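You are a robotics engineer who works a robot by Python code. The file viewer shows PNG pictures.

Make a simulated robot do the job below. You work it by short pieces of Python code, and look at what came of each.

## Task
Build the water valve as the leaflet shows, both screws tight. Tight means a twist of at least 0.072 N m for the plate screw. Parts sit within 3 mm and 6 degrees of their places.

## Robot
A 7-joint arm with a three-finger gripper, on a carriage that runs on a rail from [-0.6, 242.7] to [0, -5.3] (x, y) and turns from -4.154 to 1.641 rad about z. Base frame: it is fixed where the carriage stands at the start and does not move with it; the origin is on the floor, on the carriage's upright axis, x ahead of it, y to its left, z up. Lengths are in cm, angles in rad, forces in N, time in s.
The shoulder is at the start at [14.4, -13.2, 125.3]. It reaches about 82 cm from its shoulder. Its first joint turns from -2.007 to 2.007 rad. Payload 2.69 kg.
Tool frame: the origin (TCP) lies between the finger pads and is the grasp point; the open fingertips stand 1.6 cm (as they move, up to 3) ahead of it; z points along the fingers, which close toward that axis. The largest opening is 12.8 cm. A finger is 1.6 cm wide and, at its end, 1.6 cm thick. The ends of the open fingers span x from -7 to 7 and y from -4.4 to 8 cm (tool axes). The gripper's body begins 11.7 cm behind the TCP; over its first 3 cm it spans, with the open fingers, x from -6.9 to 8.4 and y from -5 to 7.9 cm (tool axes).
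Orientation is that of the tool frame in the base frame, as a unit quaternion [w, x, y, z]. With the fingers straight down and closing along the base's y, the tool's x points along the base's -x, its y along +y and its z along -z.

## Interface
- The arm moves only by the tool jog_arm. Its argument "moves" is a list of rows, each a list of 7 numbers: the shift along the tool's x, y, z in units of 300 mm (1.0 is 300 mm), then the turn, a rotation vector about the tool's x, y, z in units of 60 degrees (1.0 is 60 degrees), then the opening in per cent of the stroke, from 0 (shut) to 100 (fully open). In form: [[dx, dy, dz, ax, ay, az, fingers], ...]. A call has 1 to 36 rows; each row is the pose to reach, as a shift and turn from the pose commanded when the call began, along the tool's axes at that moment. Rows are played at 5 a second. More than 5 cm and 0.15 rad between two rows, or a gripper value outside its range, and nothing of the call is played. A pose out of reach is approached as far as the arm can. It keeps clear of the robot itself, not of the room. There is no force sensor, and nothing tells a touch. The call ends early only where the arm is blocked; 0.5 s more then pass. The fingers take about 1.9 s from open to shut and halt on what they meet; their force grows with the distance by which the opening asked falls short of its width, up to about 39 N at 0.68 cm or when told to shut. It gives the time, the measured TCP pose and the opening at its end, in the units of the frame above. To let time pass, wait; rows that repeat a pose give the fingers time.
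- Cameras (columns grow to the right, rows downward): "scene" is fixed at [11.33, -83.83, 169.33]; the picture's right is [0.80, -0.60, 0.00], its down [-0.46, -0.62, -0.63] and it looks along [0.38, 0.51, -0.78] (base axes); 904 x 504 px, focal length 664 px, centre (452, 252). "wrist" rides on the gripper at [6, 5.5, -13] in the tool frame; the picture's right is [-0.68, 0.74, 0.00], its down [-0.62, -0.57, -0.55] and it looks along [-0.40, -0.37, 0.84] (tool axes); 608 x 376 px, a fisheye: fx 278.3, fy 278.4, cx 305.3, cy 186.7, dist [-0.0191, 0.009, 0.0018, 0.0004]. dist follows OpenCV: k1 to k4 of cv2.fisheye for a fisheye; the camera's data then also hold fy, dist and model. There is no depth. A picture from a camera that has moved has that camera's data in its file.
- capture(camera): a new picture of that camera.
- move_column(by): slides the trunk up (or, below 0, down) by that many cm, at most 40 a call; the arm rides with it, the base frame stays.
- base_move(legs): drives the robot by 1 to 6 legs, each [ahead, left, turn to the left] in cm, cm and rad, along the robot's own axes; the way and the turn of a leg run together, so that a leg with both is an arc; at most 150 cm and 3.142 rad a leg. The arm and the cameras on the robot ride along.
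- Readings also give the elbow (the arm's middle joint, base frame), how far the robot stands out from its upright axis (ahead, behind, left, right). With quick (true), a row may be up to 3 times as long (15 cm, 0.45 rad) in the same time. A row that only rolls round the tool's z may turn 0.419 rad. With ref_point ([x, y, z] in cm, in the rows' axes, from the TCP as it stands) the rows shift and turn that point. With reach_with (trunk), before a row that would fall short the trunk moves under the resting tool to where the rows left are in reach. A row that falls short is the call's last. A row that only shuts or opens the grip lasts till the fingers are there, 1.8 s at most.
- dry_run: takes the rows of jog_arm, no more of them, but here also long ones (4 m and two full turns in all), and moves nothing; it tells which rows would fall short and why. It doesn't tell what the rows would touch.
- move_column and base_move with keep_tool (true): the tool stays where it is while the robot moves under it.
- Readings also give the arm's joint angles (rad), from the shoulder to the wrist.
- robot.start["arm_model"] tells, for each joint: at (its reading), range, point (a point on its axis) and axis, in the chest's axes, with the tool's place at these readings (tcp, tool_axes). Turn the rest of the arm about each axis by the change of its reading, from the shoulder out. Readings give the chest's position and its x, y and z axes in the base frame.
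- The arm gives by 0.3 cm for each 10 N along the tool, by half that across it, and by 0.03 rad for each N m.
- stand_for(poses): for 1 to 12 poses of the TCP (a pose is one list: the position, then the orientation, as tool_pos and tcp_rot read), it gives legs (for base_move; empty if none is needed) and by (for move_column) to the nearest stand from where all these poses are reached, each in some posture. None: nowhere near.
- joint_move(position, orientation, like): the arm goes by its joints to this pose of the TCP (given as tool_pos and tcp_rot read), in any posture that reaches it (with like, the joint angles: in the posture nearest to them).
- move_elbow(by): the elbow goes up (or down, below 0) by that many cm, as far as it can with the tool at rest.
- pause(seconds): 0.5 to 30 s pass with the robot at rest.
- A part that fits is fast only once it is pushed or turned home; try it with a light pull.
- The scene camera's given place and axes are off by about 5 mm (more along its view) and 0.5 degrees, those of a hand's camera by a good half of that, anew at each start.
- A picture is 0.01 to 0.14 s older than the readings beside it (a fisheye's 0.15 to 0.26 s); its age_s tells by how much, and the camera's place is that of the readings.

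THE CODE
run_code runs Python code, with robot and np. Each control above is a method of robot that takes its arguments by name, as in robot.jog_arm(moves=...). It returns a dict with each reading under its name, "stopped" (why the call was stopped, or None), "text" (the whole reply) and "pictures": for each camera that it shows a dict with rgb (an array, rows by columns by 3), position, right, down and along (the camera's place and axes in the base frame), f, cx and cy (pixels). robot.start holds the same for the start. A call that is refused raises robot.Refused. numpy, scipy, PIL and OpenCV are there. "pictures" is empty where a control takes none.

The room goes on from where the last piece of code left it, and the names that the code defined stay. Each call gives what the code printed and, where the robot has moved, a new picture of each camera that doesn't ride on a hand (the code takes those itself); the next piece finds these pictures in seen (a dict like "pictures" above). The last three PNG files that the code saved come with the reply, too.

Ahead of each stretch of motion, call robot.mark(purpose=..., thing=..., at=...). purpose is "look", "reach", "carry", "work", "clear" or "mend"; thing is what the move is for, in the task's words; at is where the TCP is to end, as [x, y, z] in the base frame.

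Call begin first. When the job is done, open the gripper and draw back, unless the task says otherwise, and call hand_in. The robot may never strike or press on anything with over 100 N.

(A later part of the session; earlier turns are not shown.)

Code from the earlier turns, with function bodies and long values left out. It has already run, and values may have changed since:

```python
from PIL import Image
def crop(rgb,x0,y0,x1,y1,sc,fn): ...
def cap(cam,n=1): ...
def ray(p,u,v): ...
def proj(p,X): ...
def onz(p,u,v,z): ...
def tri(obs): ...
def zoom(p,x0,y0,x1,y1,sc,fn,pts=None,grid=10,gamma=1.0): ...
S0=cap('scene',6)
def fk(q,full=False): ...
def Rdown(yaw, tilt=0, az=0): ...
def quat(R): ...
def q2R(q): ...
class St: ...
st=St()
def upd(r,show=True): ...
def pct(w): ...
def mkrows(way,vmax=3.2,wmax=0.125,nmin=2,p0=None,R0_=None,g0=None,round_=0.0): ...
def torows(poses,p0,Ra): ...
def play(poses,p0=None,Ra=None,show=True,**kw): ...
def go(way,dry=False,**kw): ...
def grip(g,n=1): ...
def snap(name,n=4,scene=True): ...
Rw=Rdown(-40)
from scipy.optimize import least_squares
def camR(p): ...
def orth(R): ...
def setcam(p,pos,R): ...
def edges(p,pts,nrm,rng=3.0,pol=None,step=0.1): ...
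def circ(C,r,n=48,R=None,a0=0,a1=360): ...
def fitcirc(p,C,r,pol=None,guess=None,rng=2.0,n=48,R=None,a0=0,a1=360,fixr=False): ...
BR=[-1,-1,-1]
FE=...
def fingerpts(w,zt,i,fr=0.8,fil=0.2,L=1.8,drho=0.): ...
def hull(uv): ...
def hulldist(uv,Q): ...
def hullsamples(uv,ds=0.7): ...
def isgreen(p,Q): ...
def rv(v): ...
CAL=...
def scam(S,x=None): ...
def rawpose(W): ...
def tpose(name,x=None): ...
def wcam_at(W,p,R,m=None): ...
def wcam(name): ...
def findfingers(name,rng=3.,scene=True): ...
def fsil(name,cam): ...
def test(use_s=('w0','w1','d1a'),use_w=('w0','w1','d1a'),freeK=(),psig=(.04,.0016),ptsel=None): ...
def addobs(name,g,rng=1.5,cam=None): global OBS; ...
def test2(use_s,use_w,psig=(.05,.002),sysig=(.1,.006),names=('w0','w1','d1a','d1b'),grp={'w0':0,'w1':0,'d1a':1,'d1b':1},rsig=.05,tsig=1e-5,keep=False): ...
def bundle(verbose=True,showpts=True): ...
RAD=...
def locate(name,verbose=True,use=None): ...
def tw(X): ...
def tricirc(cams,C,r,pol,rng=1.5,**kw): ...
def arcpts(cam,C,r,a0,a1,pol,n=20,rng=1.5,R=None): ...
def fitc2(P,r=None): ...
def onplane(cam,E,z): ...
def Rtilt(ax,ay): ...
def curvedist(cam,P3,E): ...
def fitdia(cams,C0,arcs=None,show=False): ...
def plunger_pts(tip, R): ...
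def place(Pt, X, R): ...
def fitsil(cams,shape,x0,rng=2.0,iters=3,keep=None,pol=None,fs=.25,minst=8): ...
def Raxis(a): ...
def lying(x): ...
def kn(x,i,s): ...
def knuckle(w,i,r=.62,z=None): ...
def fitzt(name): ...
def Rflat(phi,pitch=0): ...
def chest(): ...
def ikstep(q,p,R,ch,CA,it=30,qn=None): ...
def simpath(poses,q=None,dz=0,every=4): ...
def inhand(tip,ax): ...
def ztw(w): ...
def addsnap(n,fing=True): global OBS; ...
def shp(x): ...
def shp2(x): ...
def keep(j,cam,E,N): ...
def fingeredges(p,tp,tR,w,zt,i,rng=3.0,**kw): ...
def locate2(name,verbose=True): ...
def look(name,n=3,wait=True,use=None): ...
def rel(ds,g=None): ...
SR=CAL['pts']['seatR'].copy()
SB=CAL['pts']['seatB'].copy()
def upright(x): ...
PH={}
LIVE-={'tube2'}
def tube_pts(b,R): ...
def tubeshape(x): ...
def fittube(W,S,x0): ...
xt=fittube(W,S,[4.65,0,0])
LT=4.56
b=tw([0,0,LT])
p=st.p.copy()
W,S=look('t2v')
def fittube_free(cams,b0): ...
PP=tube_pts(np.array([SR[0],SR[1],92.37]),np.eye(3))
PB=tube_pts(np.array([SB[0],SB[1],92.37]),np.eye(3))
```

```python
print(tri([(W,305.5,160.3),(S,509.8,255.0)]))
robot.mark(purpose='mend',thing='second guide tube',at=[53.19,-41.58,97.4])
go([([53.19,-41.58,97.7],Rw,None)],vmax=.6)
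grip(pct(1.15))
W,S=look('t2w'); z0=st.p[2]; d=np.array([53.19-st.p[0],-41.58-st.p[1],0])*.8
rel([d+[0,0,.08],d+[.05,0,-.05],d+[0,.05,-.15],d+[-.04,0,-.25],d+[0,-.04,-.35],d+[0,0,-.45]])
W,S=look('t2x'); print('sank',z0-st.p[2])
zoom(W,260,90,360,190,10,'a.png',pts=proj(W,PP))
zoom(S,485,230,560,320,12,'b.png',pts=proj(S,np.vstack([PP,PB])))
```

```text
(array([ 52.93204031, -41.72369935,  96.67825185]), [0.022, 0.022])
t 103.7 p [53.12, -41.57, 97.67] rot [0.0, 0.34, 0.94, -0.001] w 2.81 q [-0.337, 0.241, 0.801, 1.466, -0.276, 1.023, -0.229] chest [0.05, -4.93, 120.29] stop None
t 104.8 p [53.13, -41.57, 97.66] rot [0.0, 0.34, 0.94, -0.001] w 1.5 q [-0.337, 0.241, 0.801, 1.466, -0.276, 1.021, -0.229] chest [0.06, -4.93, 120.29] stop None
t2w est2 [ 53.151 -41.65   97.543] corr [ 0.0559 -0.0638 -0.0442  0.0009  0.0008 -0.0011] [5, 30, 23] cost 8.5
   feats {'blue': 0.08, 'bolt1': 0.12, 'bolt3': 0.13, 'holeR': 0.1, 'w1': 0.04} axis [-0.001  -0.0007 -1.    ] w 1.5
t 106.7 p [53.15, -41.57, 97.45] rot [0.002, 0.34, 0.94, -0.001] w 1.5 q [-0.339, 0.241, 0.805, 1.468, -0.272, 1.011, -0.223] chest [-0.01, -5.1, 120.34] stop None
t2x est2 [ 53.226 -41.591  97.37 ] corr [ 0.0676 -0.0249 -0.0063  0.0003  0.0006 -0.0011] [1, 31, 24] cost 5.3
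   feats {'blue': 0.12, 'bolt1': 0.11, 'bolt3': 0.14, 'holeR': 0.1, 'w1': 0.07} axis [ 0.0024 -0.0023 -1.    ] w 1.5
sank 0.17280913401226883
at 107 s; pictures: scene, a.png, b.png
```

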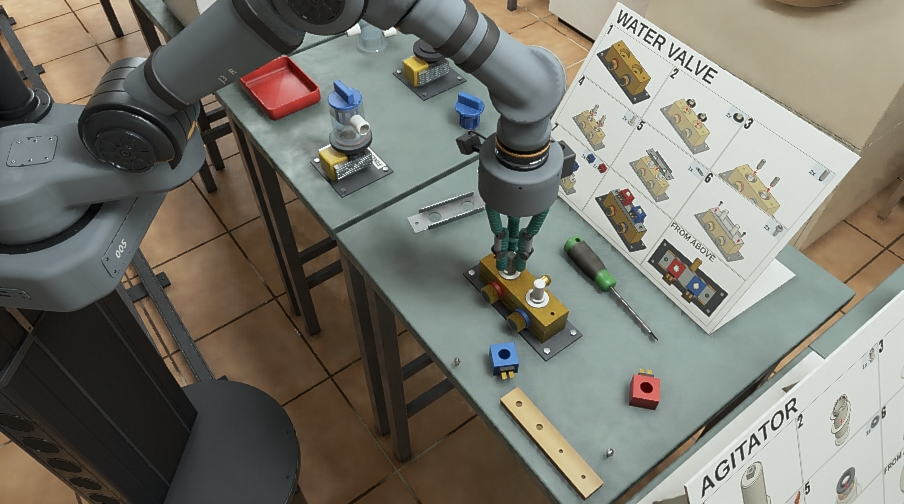

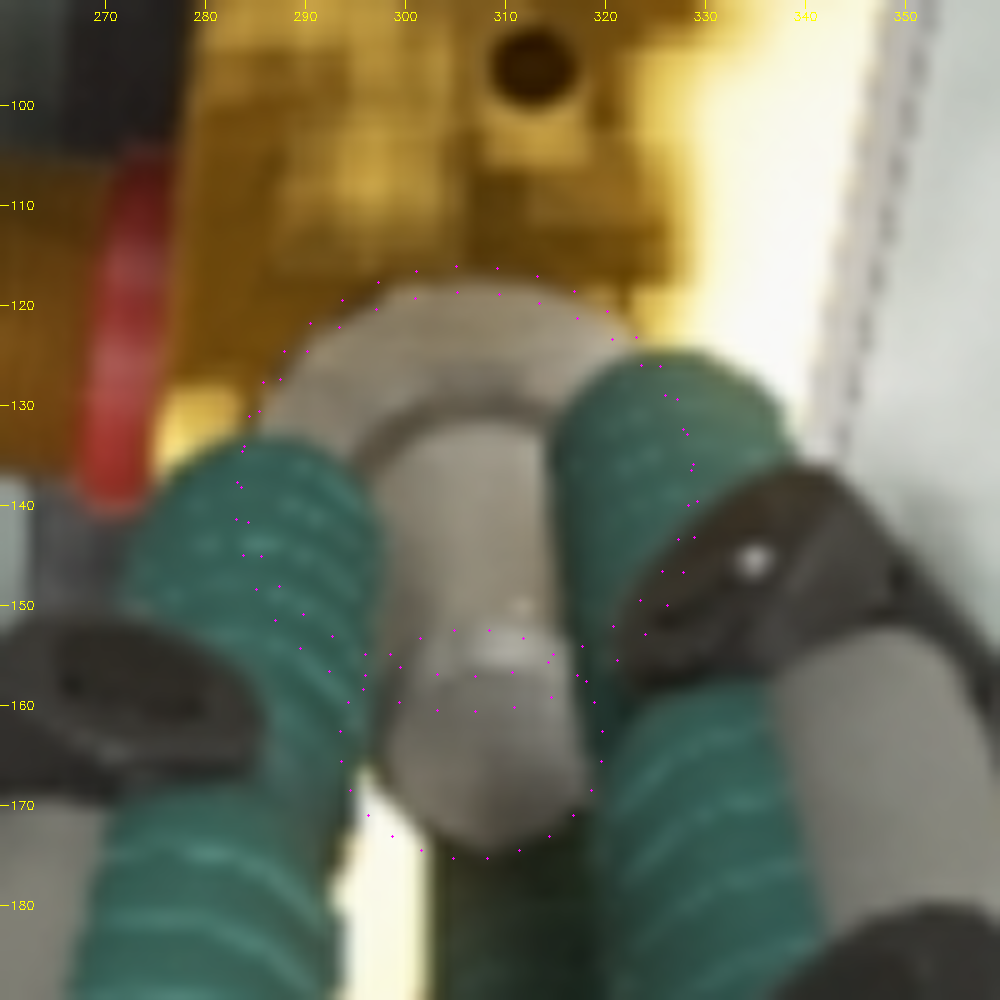

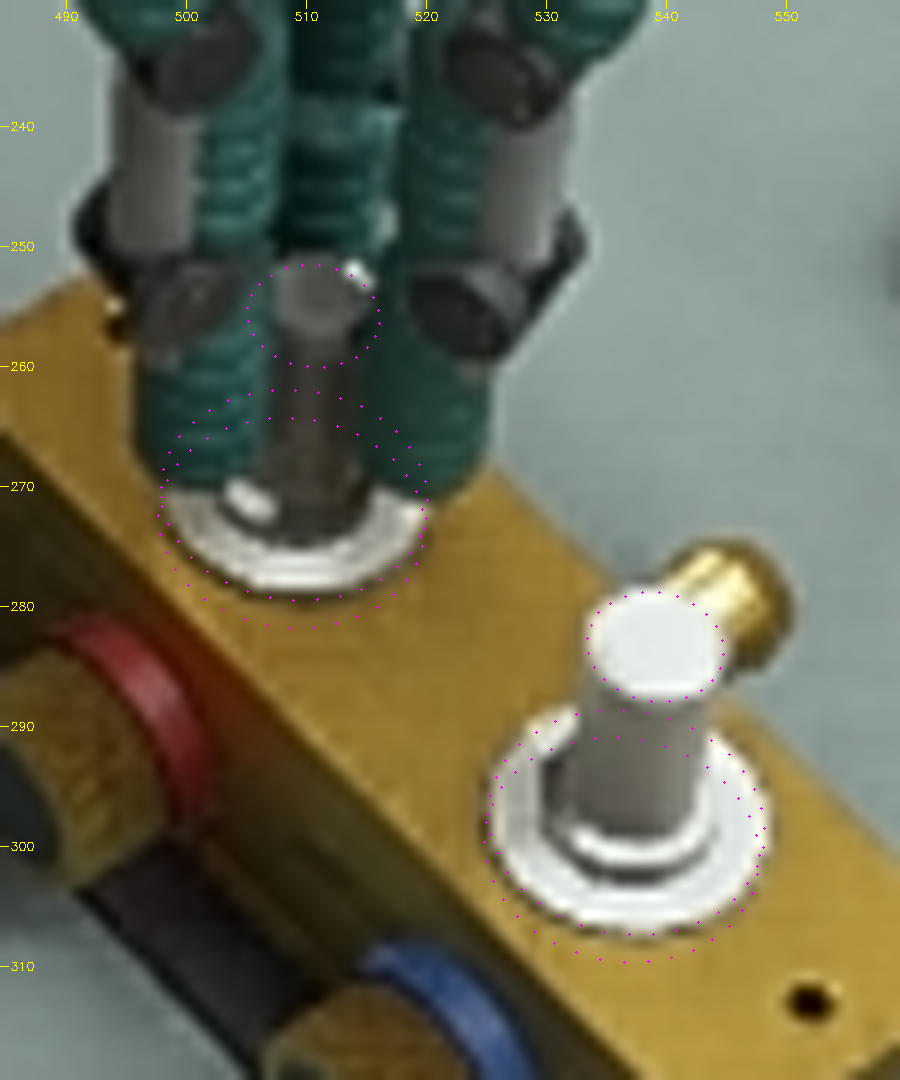

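```python
robot.mark(purpose='clear',thing='second guide tube',at=[SR[0],SR[1],100.3])
p=st.p.copy(); play([(p+[0,0,.25],st.R,st.g),(p+[0,0,.35],st.R,pct(2.0)),(p+[0,0,.45],st.R,pct(2.6)),(p+[0,0,1.2],st.R,pct(3.4)),(p+[0,0,2.4],st.R,pct(4.2)),(p+[0,0,3.2],st.R,pct(5.0))])
W,S=look('t2y')
TR=tricirc([W,S],[SR[0],SR[1],96.3],.76,None,rng=2); TB=tricirc([W,S],[SB[0],SB[1],96.3],.76,None,rng=2)
Wt=wcam('t1a'); sc0=scam(S0); Wp2=wcam('p2p')
for k,obs in {'fl far L':[(Wt,367.3,4.2),(sc0,418.9,208.9)],'fl far R':[(Wt,477,63.3),(sc0,473,191.3),(Wp2,71.5,44.7)],'fl near L':[(Wt,348.3,53),(sc0,428,225.3),(Wp2,7.3,119)],'fl near R':[(Wt,458,103.7),(sc0,483,206.2),(Wp2,98.7,69.5)]}.items():
    X,rs=tri(obs); c0=np.mean(list(PH.values()),0); ax=(PH['s2']-PH['s1']); ax/=np.linalg.norm(ax); ay=np.cross([0,0,1],ax); print(k,X.round(2),((X-c0)@ax).round(2),((X-c0)@ay).round(2),rs)
zoom(W,250,80,370,230,7,'a.png',pts=proj(W,np.vstack([PP,PB])))
zoom(S,485,230,560,320,12,'b.png',pts=proj(S,np.vstack([PP,PB])))
```

```text
t 108.8 p [53.27, -41.64, 100.29] rot [-0.002, 0.342, 0.94, 0.001] w 4.96 q [-0.323, 0.222, 0.752, 1.431, -0.305, 1.126, -0.251] chest [0.05, -4.98, 120.24] stop None
t2y est2 [ 53.221 -41.613 100.345] corr [-0.0544 -0.0366  0.0524 -0.0016  0.     -0.0064] [46, 42, 44] cost 14.4
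   feats {'bolt1': 0.13, 'bolt3': 0.3, 'holeR': 0.1, 'red': 0.3} axis [-0.0032  0.0003 -1.    ] w 4.96
   [307.42 141.77] 0.779 0.15
   [510.94 254.12] 0.653 0.24
  -> [ 53.192 -41.563  96.486] [0.057, 0.057]
   [297.9  212.24] 0.806 0.32
   [539.22 283.09] 0.789 0.1
  -> [ 53.163 -47.69   96.357] [0.013, 0.013]
fl far L [ 51.51 -20.9   89.09] -4.96 1.88 [0.05, 0.05]
fl far R [ 61.23 -22.88  88.98] 4.96 1.88 [0.025, 0.044, 0.039]
fl near L [ 50.72 -24.68  89.06] -4.98 -1.98 [0.004, 0.027, 0.026]
fl near R [ 60.42 -26.64  89.03] 4.92 -1.96 [0.025, 0.031, 0.029]
at 109 s; pictures: scene, a.png, b.png
```

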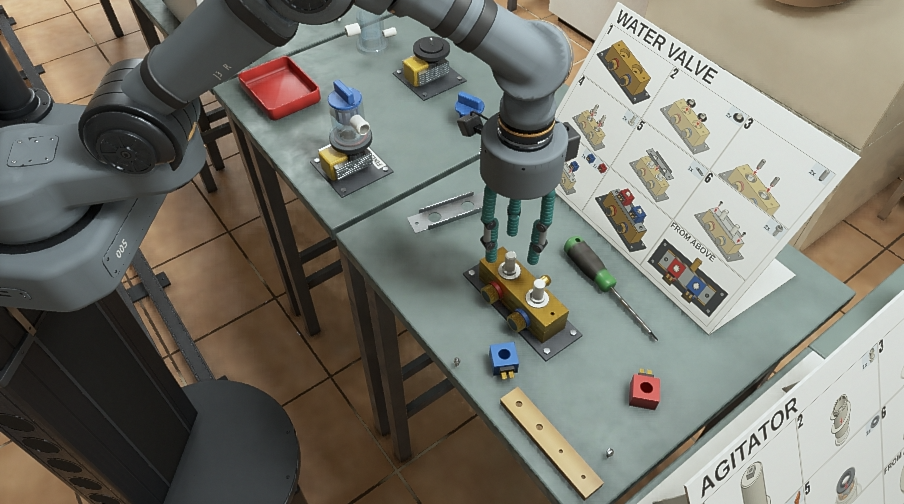

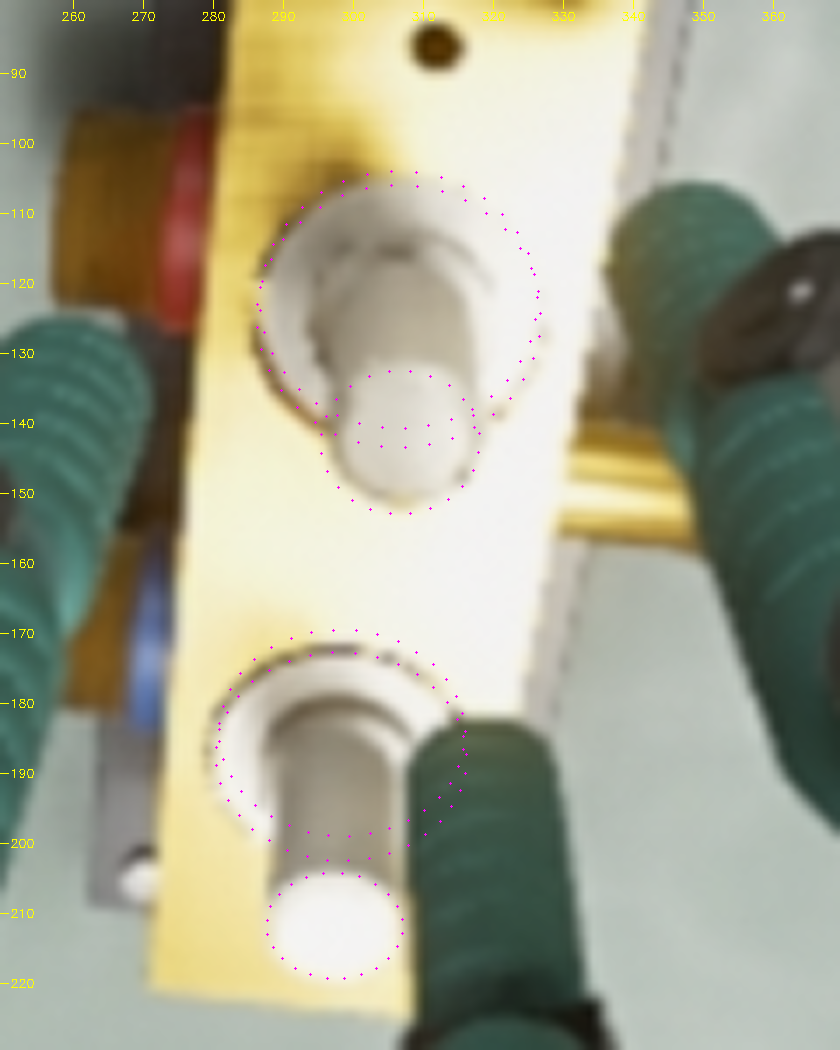

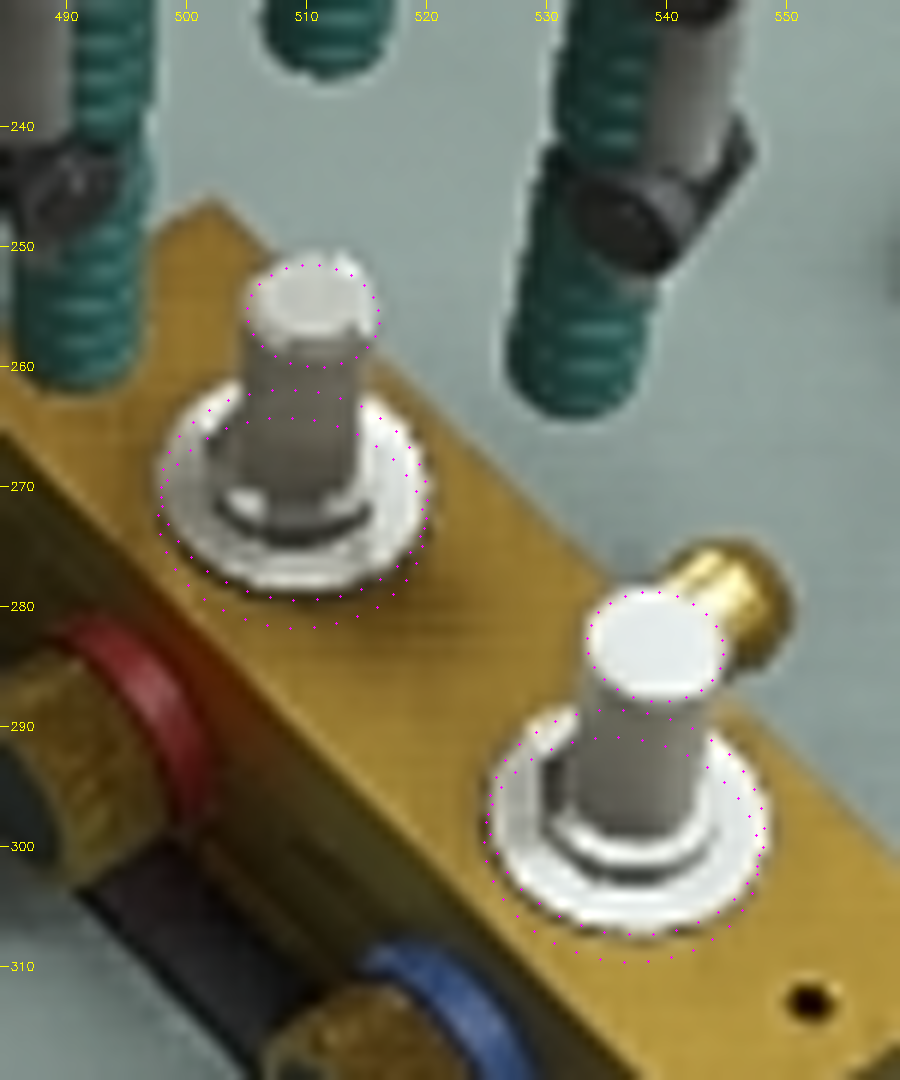

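```python
axP=(PH['s2']-PH['s1']); axP/=np.linalg.norm(axP); ayP=np.cross([0,0,1],axP); CP=np.mean(list(PH.values()),0)-ayP*.03; CP[2]=88.02
yawP=np.degrees(np.arctan2(axP[1],axP[0])); RP=Rdown(yawP); GP=CP-ayP*(0.93+.05); GP[2]=91.2; print(yawP,GP)
robot.mark(purpose='reach',thing='retaining plate',at=GP.tolist())
way=[([54,-37,100.6],Rdown(-34),pct(6)),([GP[0],GP[1]-1.5,97],Rdown(-14),pct(7.4)),([GP[0],GP[1],94.5],RP,None),([GP[0],GP[1],92.9],RP,None)]
go(way,vmax=3)
W,S=look('pla'); fitzt('pla')
def plate_pts(C,R):
    P=[circ([s,0,.15],1.09,30) for s in(-3,3)]+[circ([s,0,.15],.29,12) for s in(-6.2,6.2)]
    for s in(-1,1): P.append(np.array([[x,s*1.93,1.02] for x in np.linspace(-4.95,4.95,34)]))
    return C+np.vstack(P)@R.T
RPL=np.c_[axP,ayP,[0,0,1]]
zoom(W,170,40,450,340,4,'a.png',pts=proj(W,np.vstack([plate_pts(CP,RPL),PP,PB])))
zoom(S,390,150,530,260,8,'b.png',pts=proj(S,plate_pts(CP,RPL)))
```

```text
-11.577873019036014 [ 55.78917919 -24.72364912  91.2       ]
t 112.0 p [55.69, -24.57, 93.01] rot [0.002, 0.099, 0.995, 0.001] w 7.99 q [-0.536, 0.115, 0.761, 1.812, -0.166, 0.658, -0.3] chest [0.05, -4.96, 120.24] stop None
pla est2 [ 55.614 -24.724  92.9  ] corr [-0.0475 -0.2012 -0.0863 -0.0007  0.0008  0.0015] [21, 21, 34] cost 11.6
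   feats {'blue': 0.04, 'w1': 0.09} axis [ 0.0025  0.0018 -1.    ] w 7.33
pla 7.33 [2.773 0.317] [81, 93, 89]
at 113 s; pictures: scene, a.png, b.png
```

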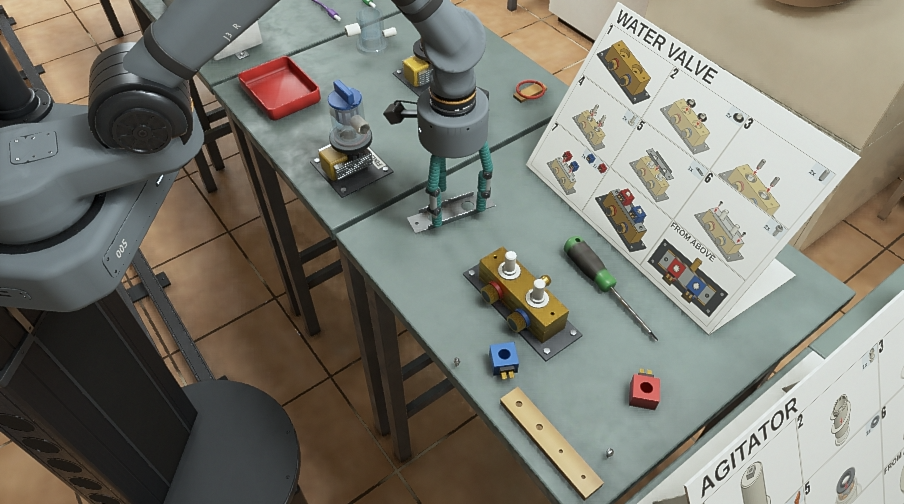

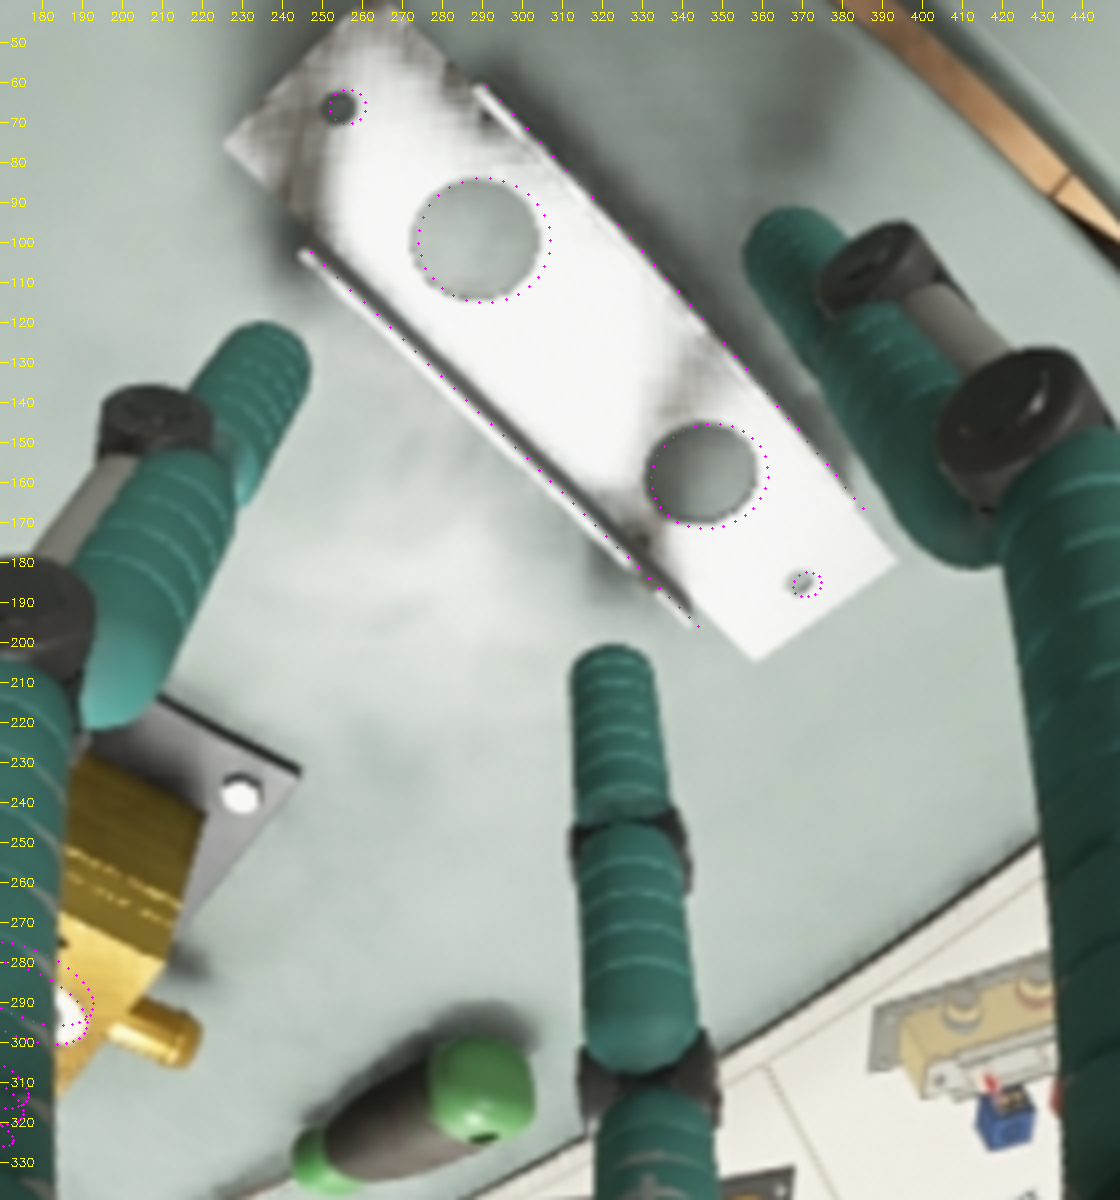

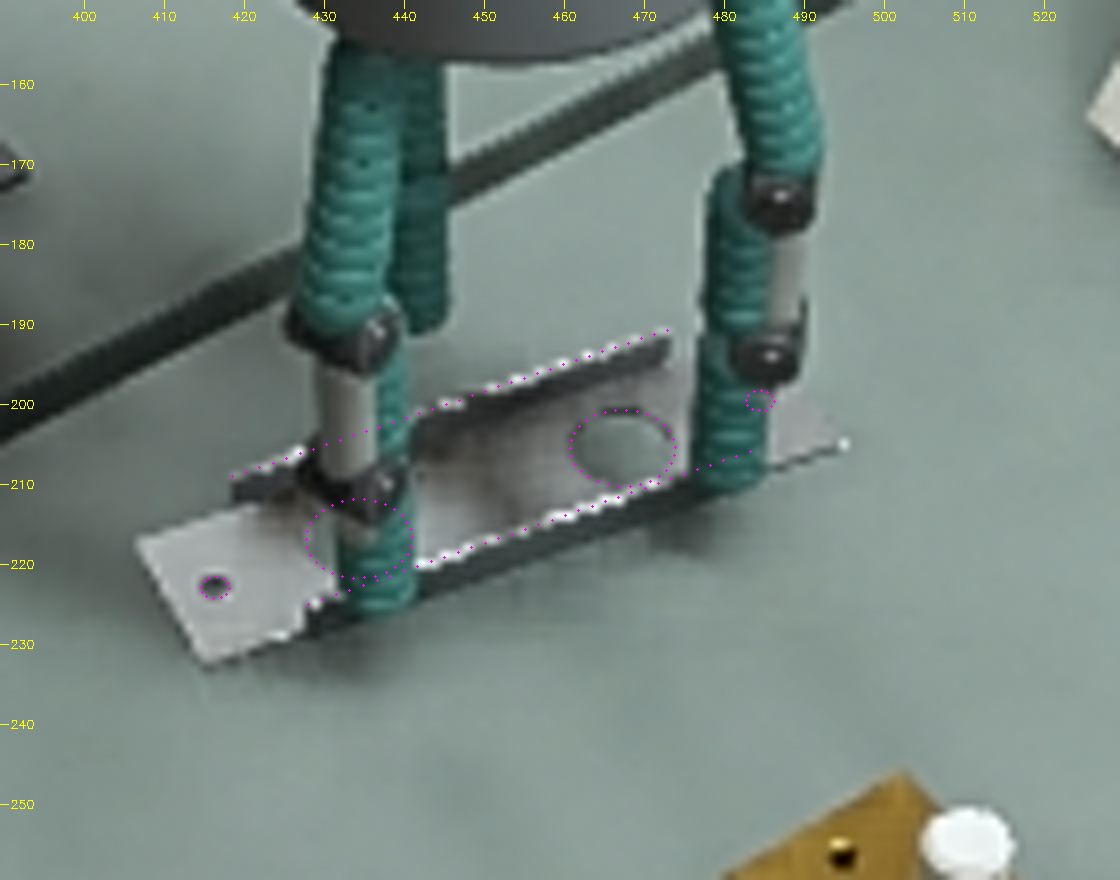

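```python
def ztw(w): return 3.0-7+np.sqrt(49-(w/2+.8-3.0)**2)
_mk=mkrows
def mkrows(way,**kw):
    out=_mk(way,**kw); g=kw.get('g0',None); g=st.g if g is None else g; G=[o[2] for o in out]; res=[]
    for i,(p,R,gg) in enumerate(out):
        j=i
        while j+1<len(G) and abs(G[j+1]-G[j])>1e-6 and (G[j+1]-G[j])*(gg-g)>0: j+=1
        if abs(gg-g)>=4: g=G[j] if abs(G[j]-gg)<4 else gg
        elif j==i and abs(gg-g)>1e-6 and (i==len(G)-1 or abs(G[i+1]-gg)<1e-6) and abs(gg-G[i-1 if i else 0])>1e-6: g=gg
        res.append((p,R,g))
    return res
for k,v in PH.items():
    FE['p'+k]=(v.copy(),1,None); CAL['pts']['p'+k]=v.copy(); RAD['p'+k]=1.09 if k[0]=='b' else .29
locate('pla',use=LIVE|{'ps1','pb1','pb2','ps2'}); st.p,st.R=locate2('pla')
for k in PH: CAL['pts'].pop('p'+k)
GP[2]=91.18
go([(GP,RP,None)],vmax=1.0)
r=robot.jog_arm(moves=[[0,0,0,0,0,0,pct(5.35)]]); st.g=pct(5.35); upd(r)
W,S=look('plg')
def fitplate(cams,C,R,rng=2.5):
    x=np.zeros(6)
    def pose(x): return C+x[:3],rv(x[3:])@R
    for it in range(3):
        c,Rr=pose(x); data=[]
        for cam in cams:
            for s,r in [(-3,1.09),(3,1.09),(-6.2,.29),(6.2,.29)]:
                E=arcpts(cam,c+Rr@[s,0,.1],r,0,350,None,n=36 if r>1 else 16,R=Rr,rng=rng if it==0 else 1.2)
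                if len(E): 
                    N=E-E.mean(0); N/=np.linalg.norm(N,axis=1)[:,None]+1e-9; k=~(isgreen(cam,E+2*N)[0]|isgreen(cam,E-2*N)[0]); E=E[k]
                if len(E): data.append((cam,s,r,E))
        def res(y):
            c,Rr=pose(y); return np.concatenate([curvedist(cam,circ(c+Rr@[s,0,.1],r,48,Rr),E) for cam,s,r,E in data]+[y[3:5]/.01,y[2:3]/.1])
        o=least_squares(res,x,loss='soft_l1',f_scale=.2,x_scale=[.1]*3+[.01]*3); x=o.x
    c,Rr=pose(x); print('plate',c.round(3),'yaw',np.degrees(np.arctan2(Rr[1,0],Rr[0,0])).round(2),'normal',Rr[:,2].round(3),'res',np.abs(o.fun).mean().round(2)); return c,Rr
c,Rr=fitplate([W,S],CP,RPL); PLT=st.R.T@(c-st.p); PLR=st.R.T@Rr; print(PLT,PLR.round(3))
zoom(W,200,40,420,240,5,'a.png',pts=proj(W,plate_pts(c,Rr)))
```

```text
pla est [ 55.721 -24.574  92.987] axis [ 0.0033  0.0016 -1.    ] corr [ 0.0589 -0.051   0.0011 -0.0009  0.     -0.0007] {'blue': 0.17, 'pb1': 0.13, 'pb2': 0.06, 'ps1': 0.06, 'ps2': 0.07, 'w1': 0.12}
pla est2 [ 55.723 -24.578  92.976] corr [ 0.0612 -0.0548 -0.0101 -0.001   0.0002 -0.0007] [21, 21, 35] cost 9.4
t 113.7 p [55.75, -24.82, 90.95] rot [-0.001, 0.098, 0.995, -0.002] w 7.37 q [-0.538, 0.117, 0.817, 1.796, -0.169, 0.614, -0.276] chest [0.03, -4.95, 120.24] stop None
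t 115.0 p [55.76, -24.82, 90.97] rot [-0.001, 0.098, 0.995, -0.002] w 5.9 q [-0.536, 0.117, 0.815, 1.798, -0.166, 0.614, -0.279] chest [0.05, -4.96, 120.24] stop None
plg est2 [ 55.772 -24.849  91.012] corr [ 0.0266 -0.1264  0.0279 -0.0028  0.0002 -0.0018] [9, 19, 30] cost 21.7
   feats {'blue': 0.21, 'bolt3': 0.07, 'w1': 0.09} axis [-0.0021 -0.0063 -1.    ] w 5.9
plate [ 55.942 -23.948  88.013] yaw -11.51 normal [ 0.004 -0.     1.   ] res 0.23
[0.00981001 0.93561589 2.99253616] [[-1.    -0.001 -0.003]
 [-0.001  1.    -0.006]
 [ 0.003 -0.006 -1.   ]]
at 116 s; pictures: scene, a.png
```

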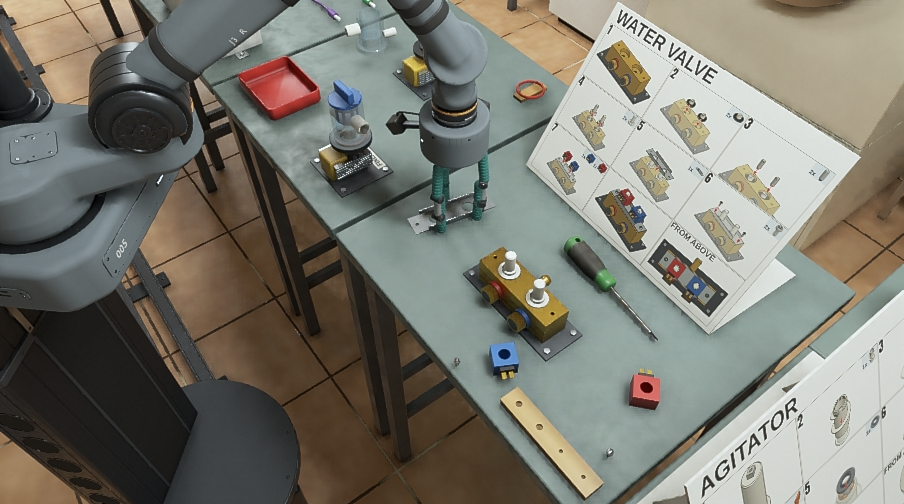

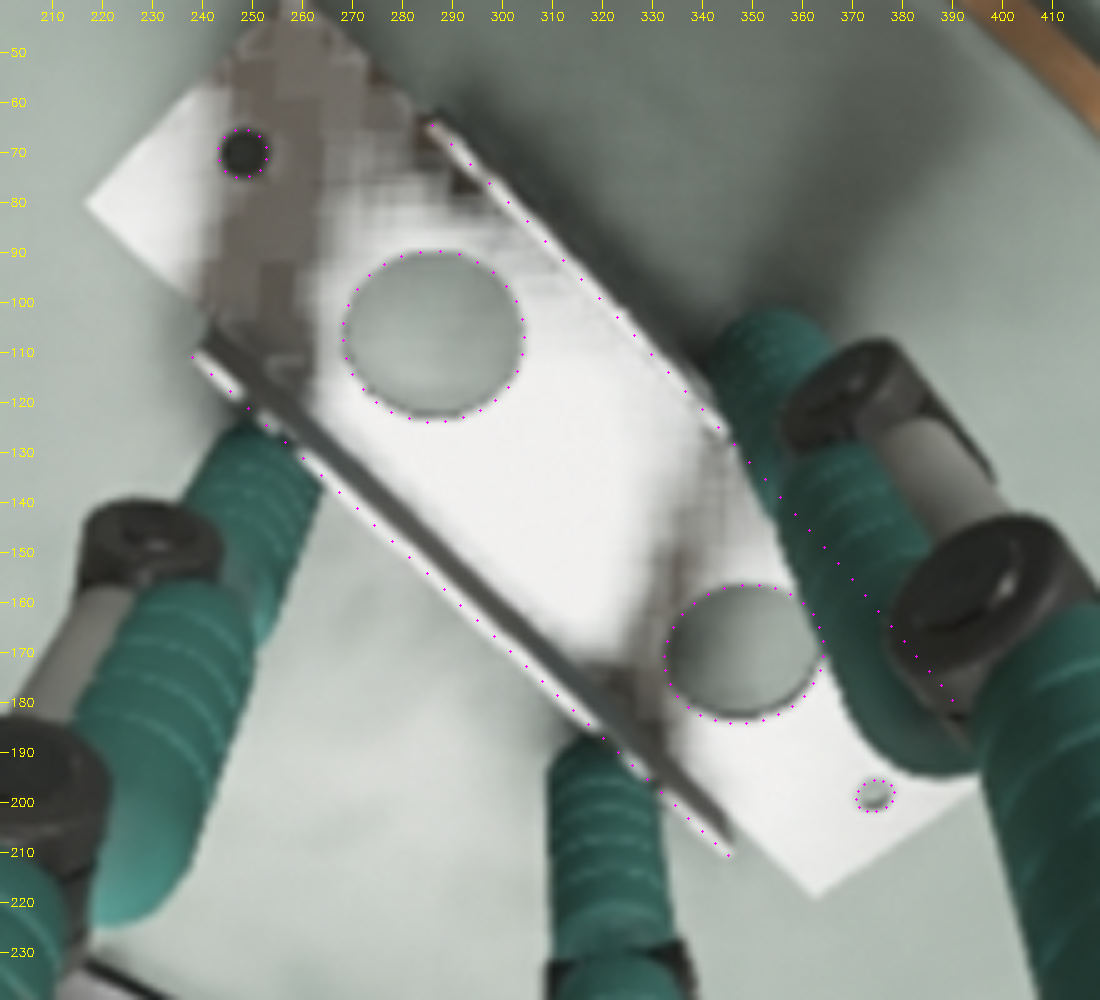

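```python
HOR=CAL['pts']['holeR'].copy(); HOB=CAL['pts']['holeB'].copy(); CB=(HOR+HOB)/2; aB=(HOB-HOR); aB[2]=0; aB/=np.linalg.norm(aB)
RPB=np.c_[aB,np.cross([0,0,1],aB),[0,0,1]]; RQ=orth(RPB@PLR.T); PQ=place(PLT,[CB[0]+.02,CB[1]+.03,96.75],RQ); print(PQ)
robot.mark(purpose='carry',thing='retaining plate',at=[PQ[0],PQ[1],95.9])
way=[([55.7,-25.2,95.5],RP,None),([55.0,-29.5,100.8],Rdown(-32),None),([52.6,-42.5,101.2],Rdown(-85),None),(PQ+[0,0,.7],RQ,None),(PQ,RQ,None)]
r=go(way,dry=True); assert 'every row' in r['text']
go(way,vmax=2.8)
W,S=look('plp'); c,Rr=tw(PLT),st.R@PLR; print(c,Rr[:,0],CB)
zoom(W,200,40,420,240,5,'a.png',pts=proj(W,plate_pts(c,Rr)))
zoom(S,470,215,585,330,9,'b.png',pts=proj(S,plate_pts(c,Rr)))
```

```text
[ 52.22338805 -44.66947913  99.74817661]
15 rows; every row is in reach
t 119.0 p [52.17, -44.64, 99.74] rot [0.0, 0.704, 0.71, -0.001] w 5.9 q [-0.353, 0.328, 0.805, 1.351, -0.319, 1.157, 0.527] chest [0.06, -4.93, 120.24] stop None
plp est2 [ 52.204 -44.612  99.692] corr [ 0.0074  0.0111  0.0328 -0.0022 -0.0004 -0.0019] [21, 33, 29] cost 14.3
   feats {'blue': 0.16, 'bolt1': 0.17, 'bolt3': 0.05, 'w3': 0.32, 'w4': 0.14} axis [-0.0027 -0.0015 -1.    ] w 5.9
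[ 53.13173327 -44.60208846  96.69738307] [ 0.00463712 -0.99998736 -0.00194392] [ 53.12082016 -44.69831741  92.92665409]
at 119 s; pictures: scene, a.png, b.png
```

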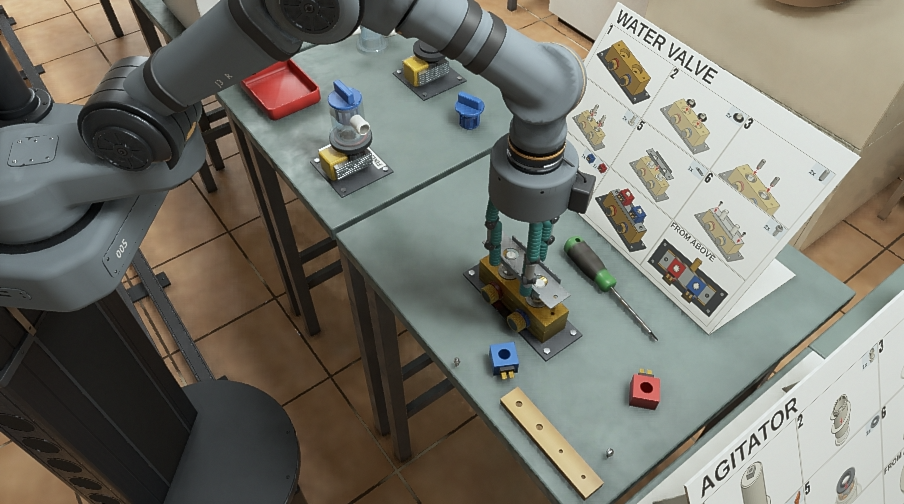

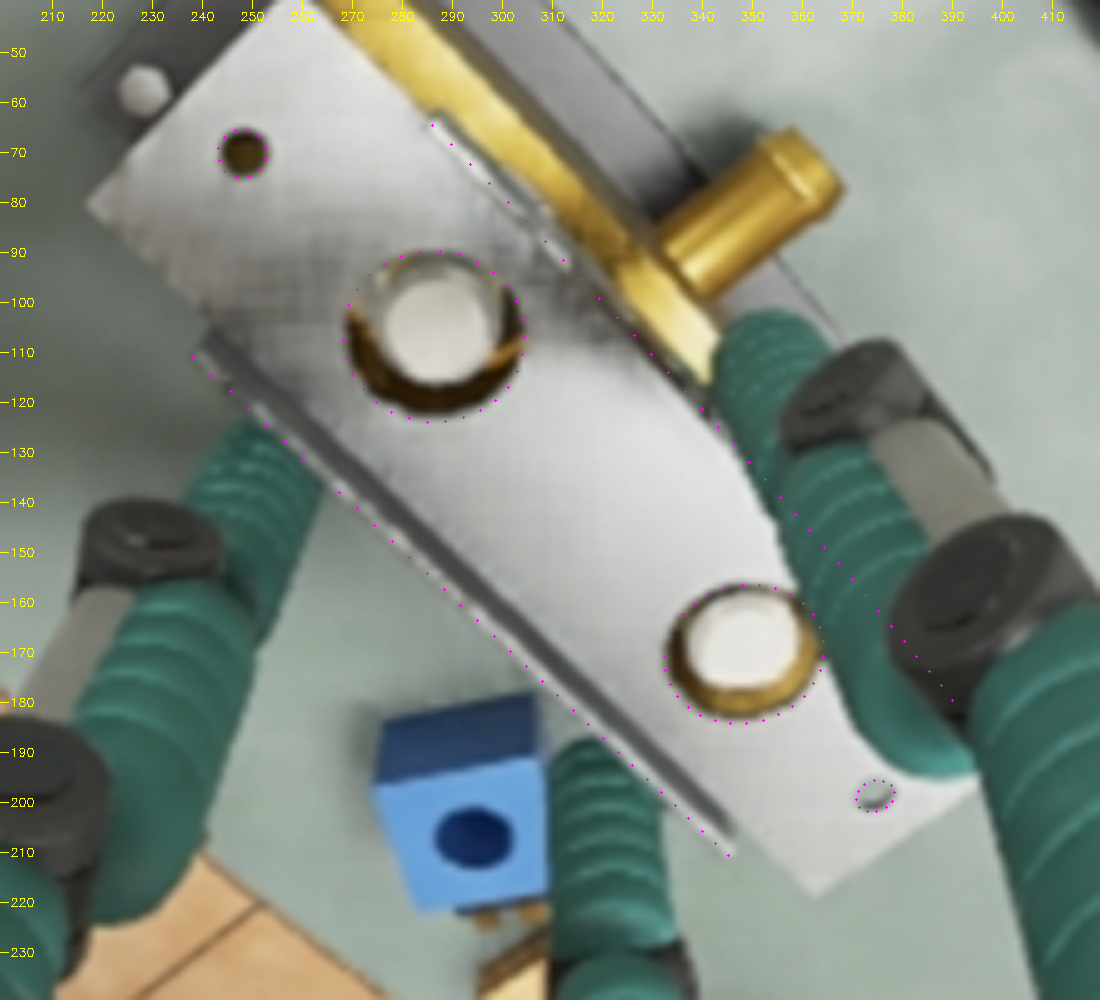

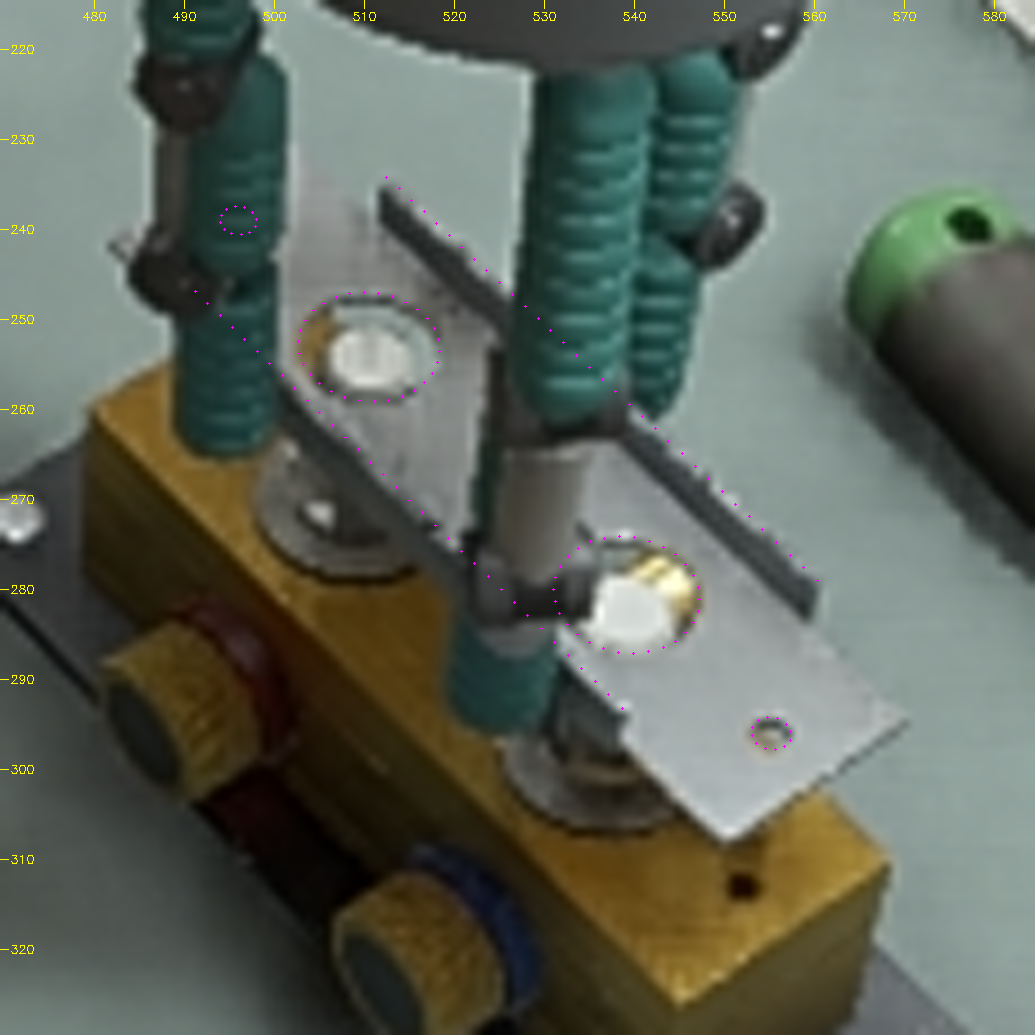

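```python
d=(np.array([53.16,-44.645,0])-[c[0],c[1],0])*.8
rel([d+[0,0,z] for z in (-.25,-.8,-1.5,-2.2,-2.8,-3.15)])
W,S=look('plq'); c,Rr=tw(PLT),st.R@PLR; print(c,Rr[:,0])
zoom(W,200,40,420,240,5,'a.png',pts=proj(W,plate_pts(c,Rr)))
zoom(S,470,225,585,335,9,'b.png',pts=proj(S,plate_pts(c,Rr)))
```

```text
t 120.9 p [52.22, -44.72, 96.52] rot [-0.002, 0.705, 0.709, 0.0] w 5.9 q [-0.361, 0.34, 0.867, 1.367, -0.288, 1.066, 0.552] chest [0.04, -4.95, 120.24] stop None
plq est2 [ 52.281 -44.721  96.602] corr [ 0.079   0.0032  0.0288 -0.001  -0.0008 -0.0002] [21, 21, 14] cost 21.0
   feats {'blue': 0.22, 'bolt1': 0.17, 'bolt3': 0.03, 'w3': 0.08, 'w4': 0.12} axis [-0.003   0.0015 -1.    ] w 5.9
[ 53.20735066 -44.70039482  93.6065593 ] [ 0.00583107 -0.99997064 -0.00497163]
at 121 s; pictures: scene, a.png, b.png
```

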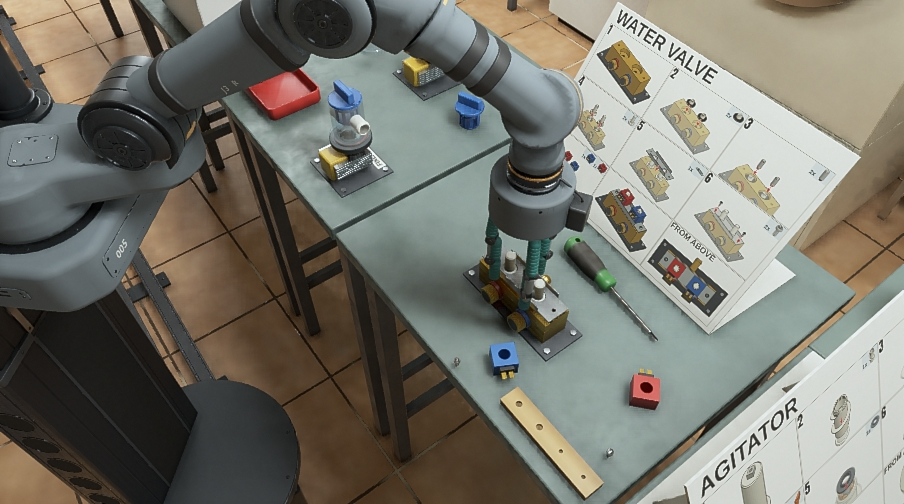

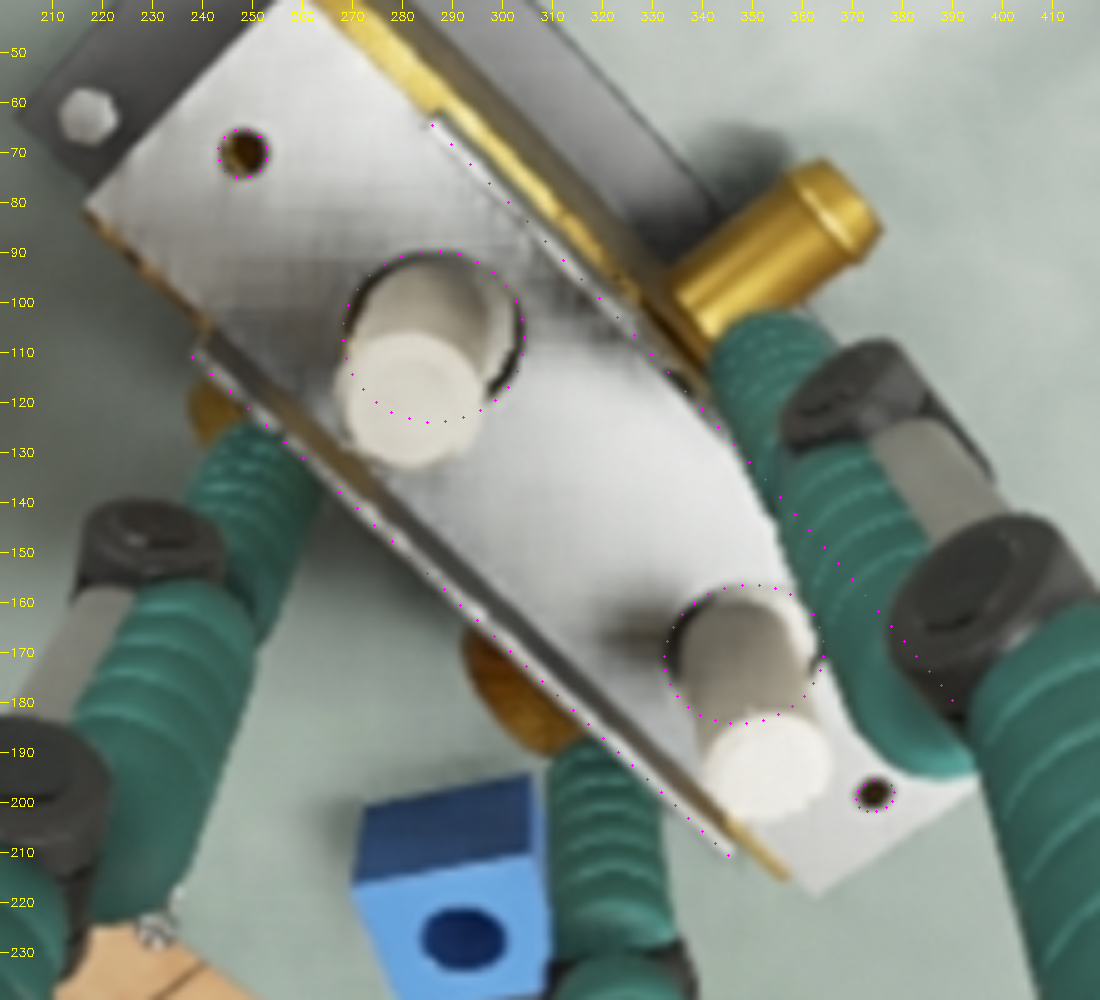

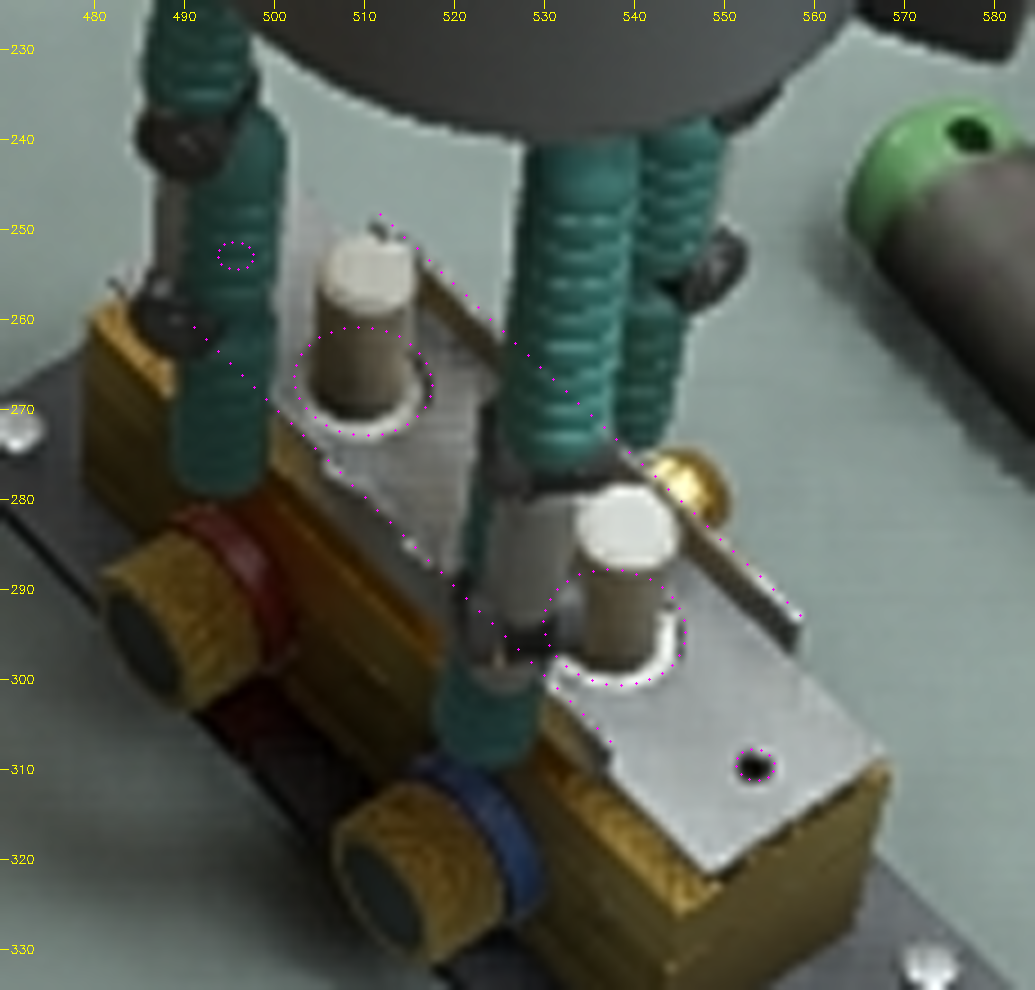

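```python
p=st.p.copy(); R2=rv([0,0,-.004])@st.R
play([(p+np.array(d),R2,st.g) for d in [[-.05,.045,-.05],[-.05,.045,-.25],[-.05,.045,-.5],[-.08,.01,-.68],[-.08,.0,-.82]]])
W,S=look('plr'); c,Rr=tw(PLT),st.R@PLR; print(c,Rr[:,0],Rr[:,2])
HH=np.vstack([circ(HOR,.24,16),circ(HOB,.24,16)])
a=zoom(W,230,52,266,88,16,None,pts=proj(W,HH)); b=zoom(W,356,180,392,216,16,None,pts=proj(W,HH)); Image.fromarray(np.hstack([a,b])).save('a.png')
zoom(S,470,225,585,335,9,'b.png',pts=proj(S,plate_pts(c,Rr)))
zoom(W,200,40,420,240,5,'c.png',pts=proj(W,plate_pts(c,Rr)))
```

```text
t 122.7 p [52.28, -44.69, 96.36] rot [-0.001, 0.708, 0.706, 0.003] w 5.9 q [-0.36, 0.342, 0.876, 1.368, -0.274, 1.054, 0.553] chest [-0.11, -4.91, 120.37] stop None
plr est2 [ 52.246 -44.676  96.185] corr [ 0.087   0.0872 -0.1437 -0.0035  0.0085  0.0003] [17, 8, 11] cost 44.6
   feats {'blue': 0.69, 'bolt1': 0.18, 'bolt3': 0.19, 'holeB': 0.98, 'w3': 0.26, 'w4': 0.09} axis [-0.0042  0.0035 -1.    ] w 5.9
[ 53.1687858 -44.6592265  93.1883503] [-0.0042586  -0.99996705 -0.00691055] [-0.00193143 -0.00690238  0.99997431]
at 123 s; pictures: scene, a.png, b.png, c.png
```

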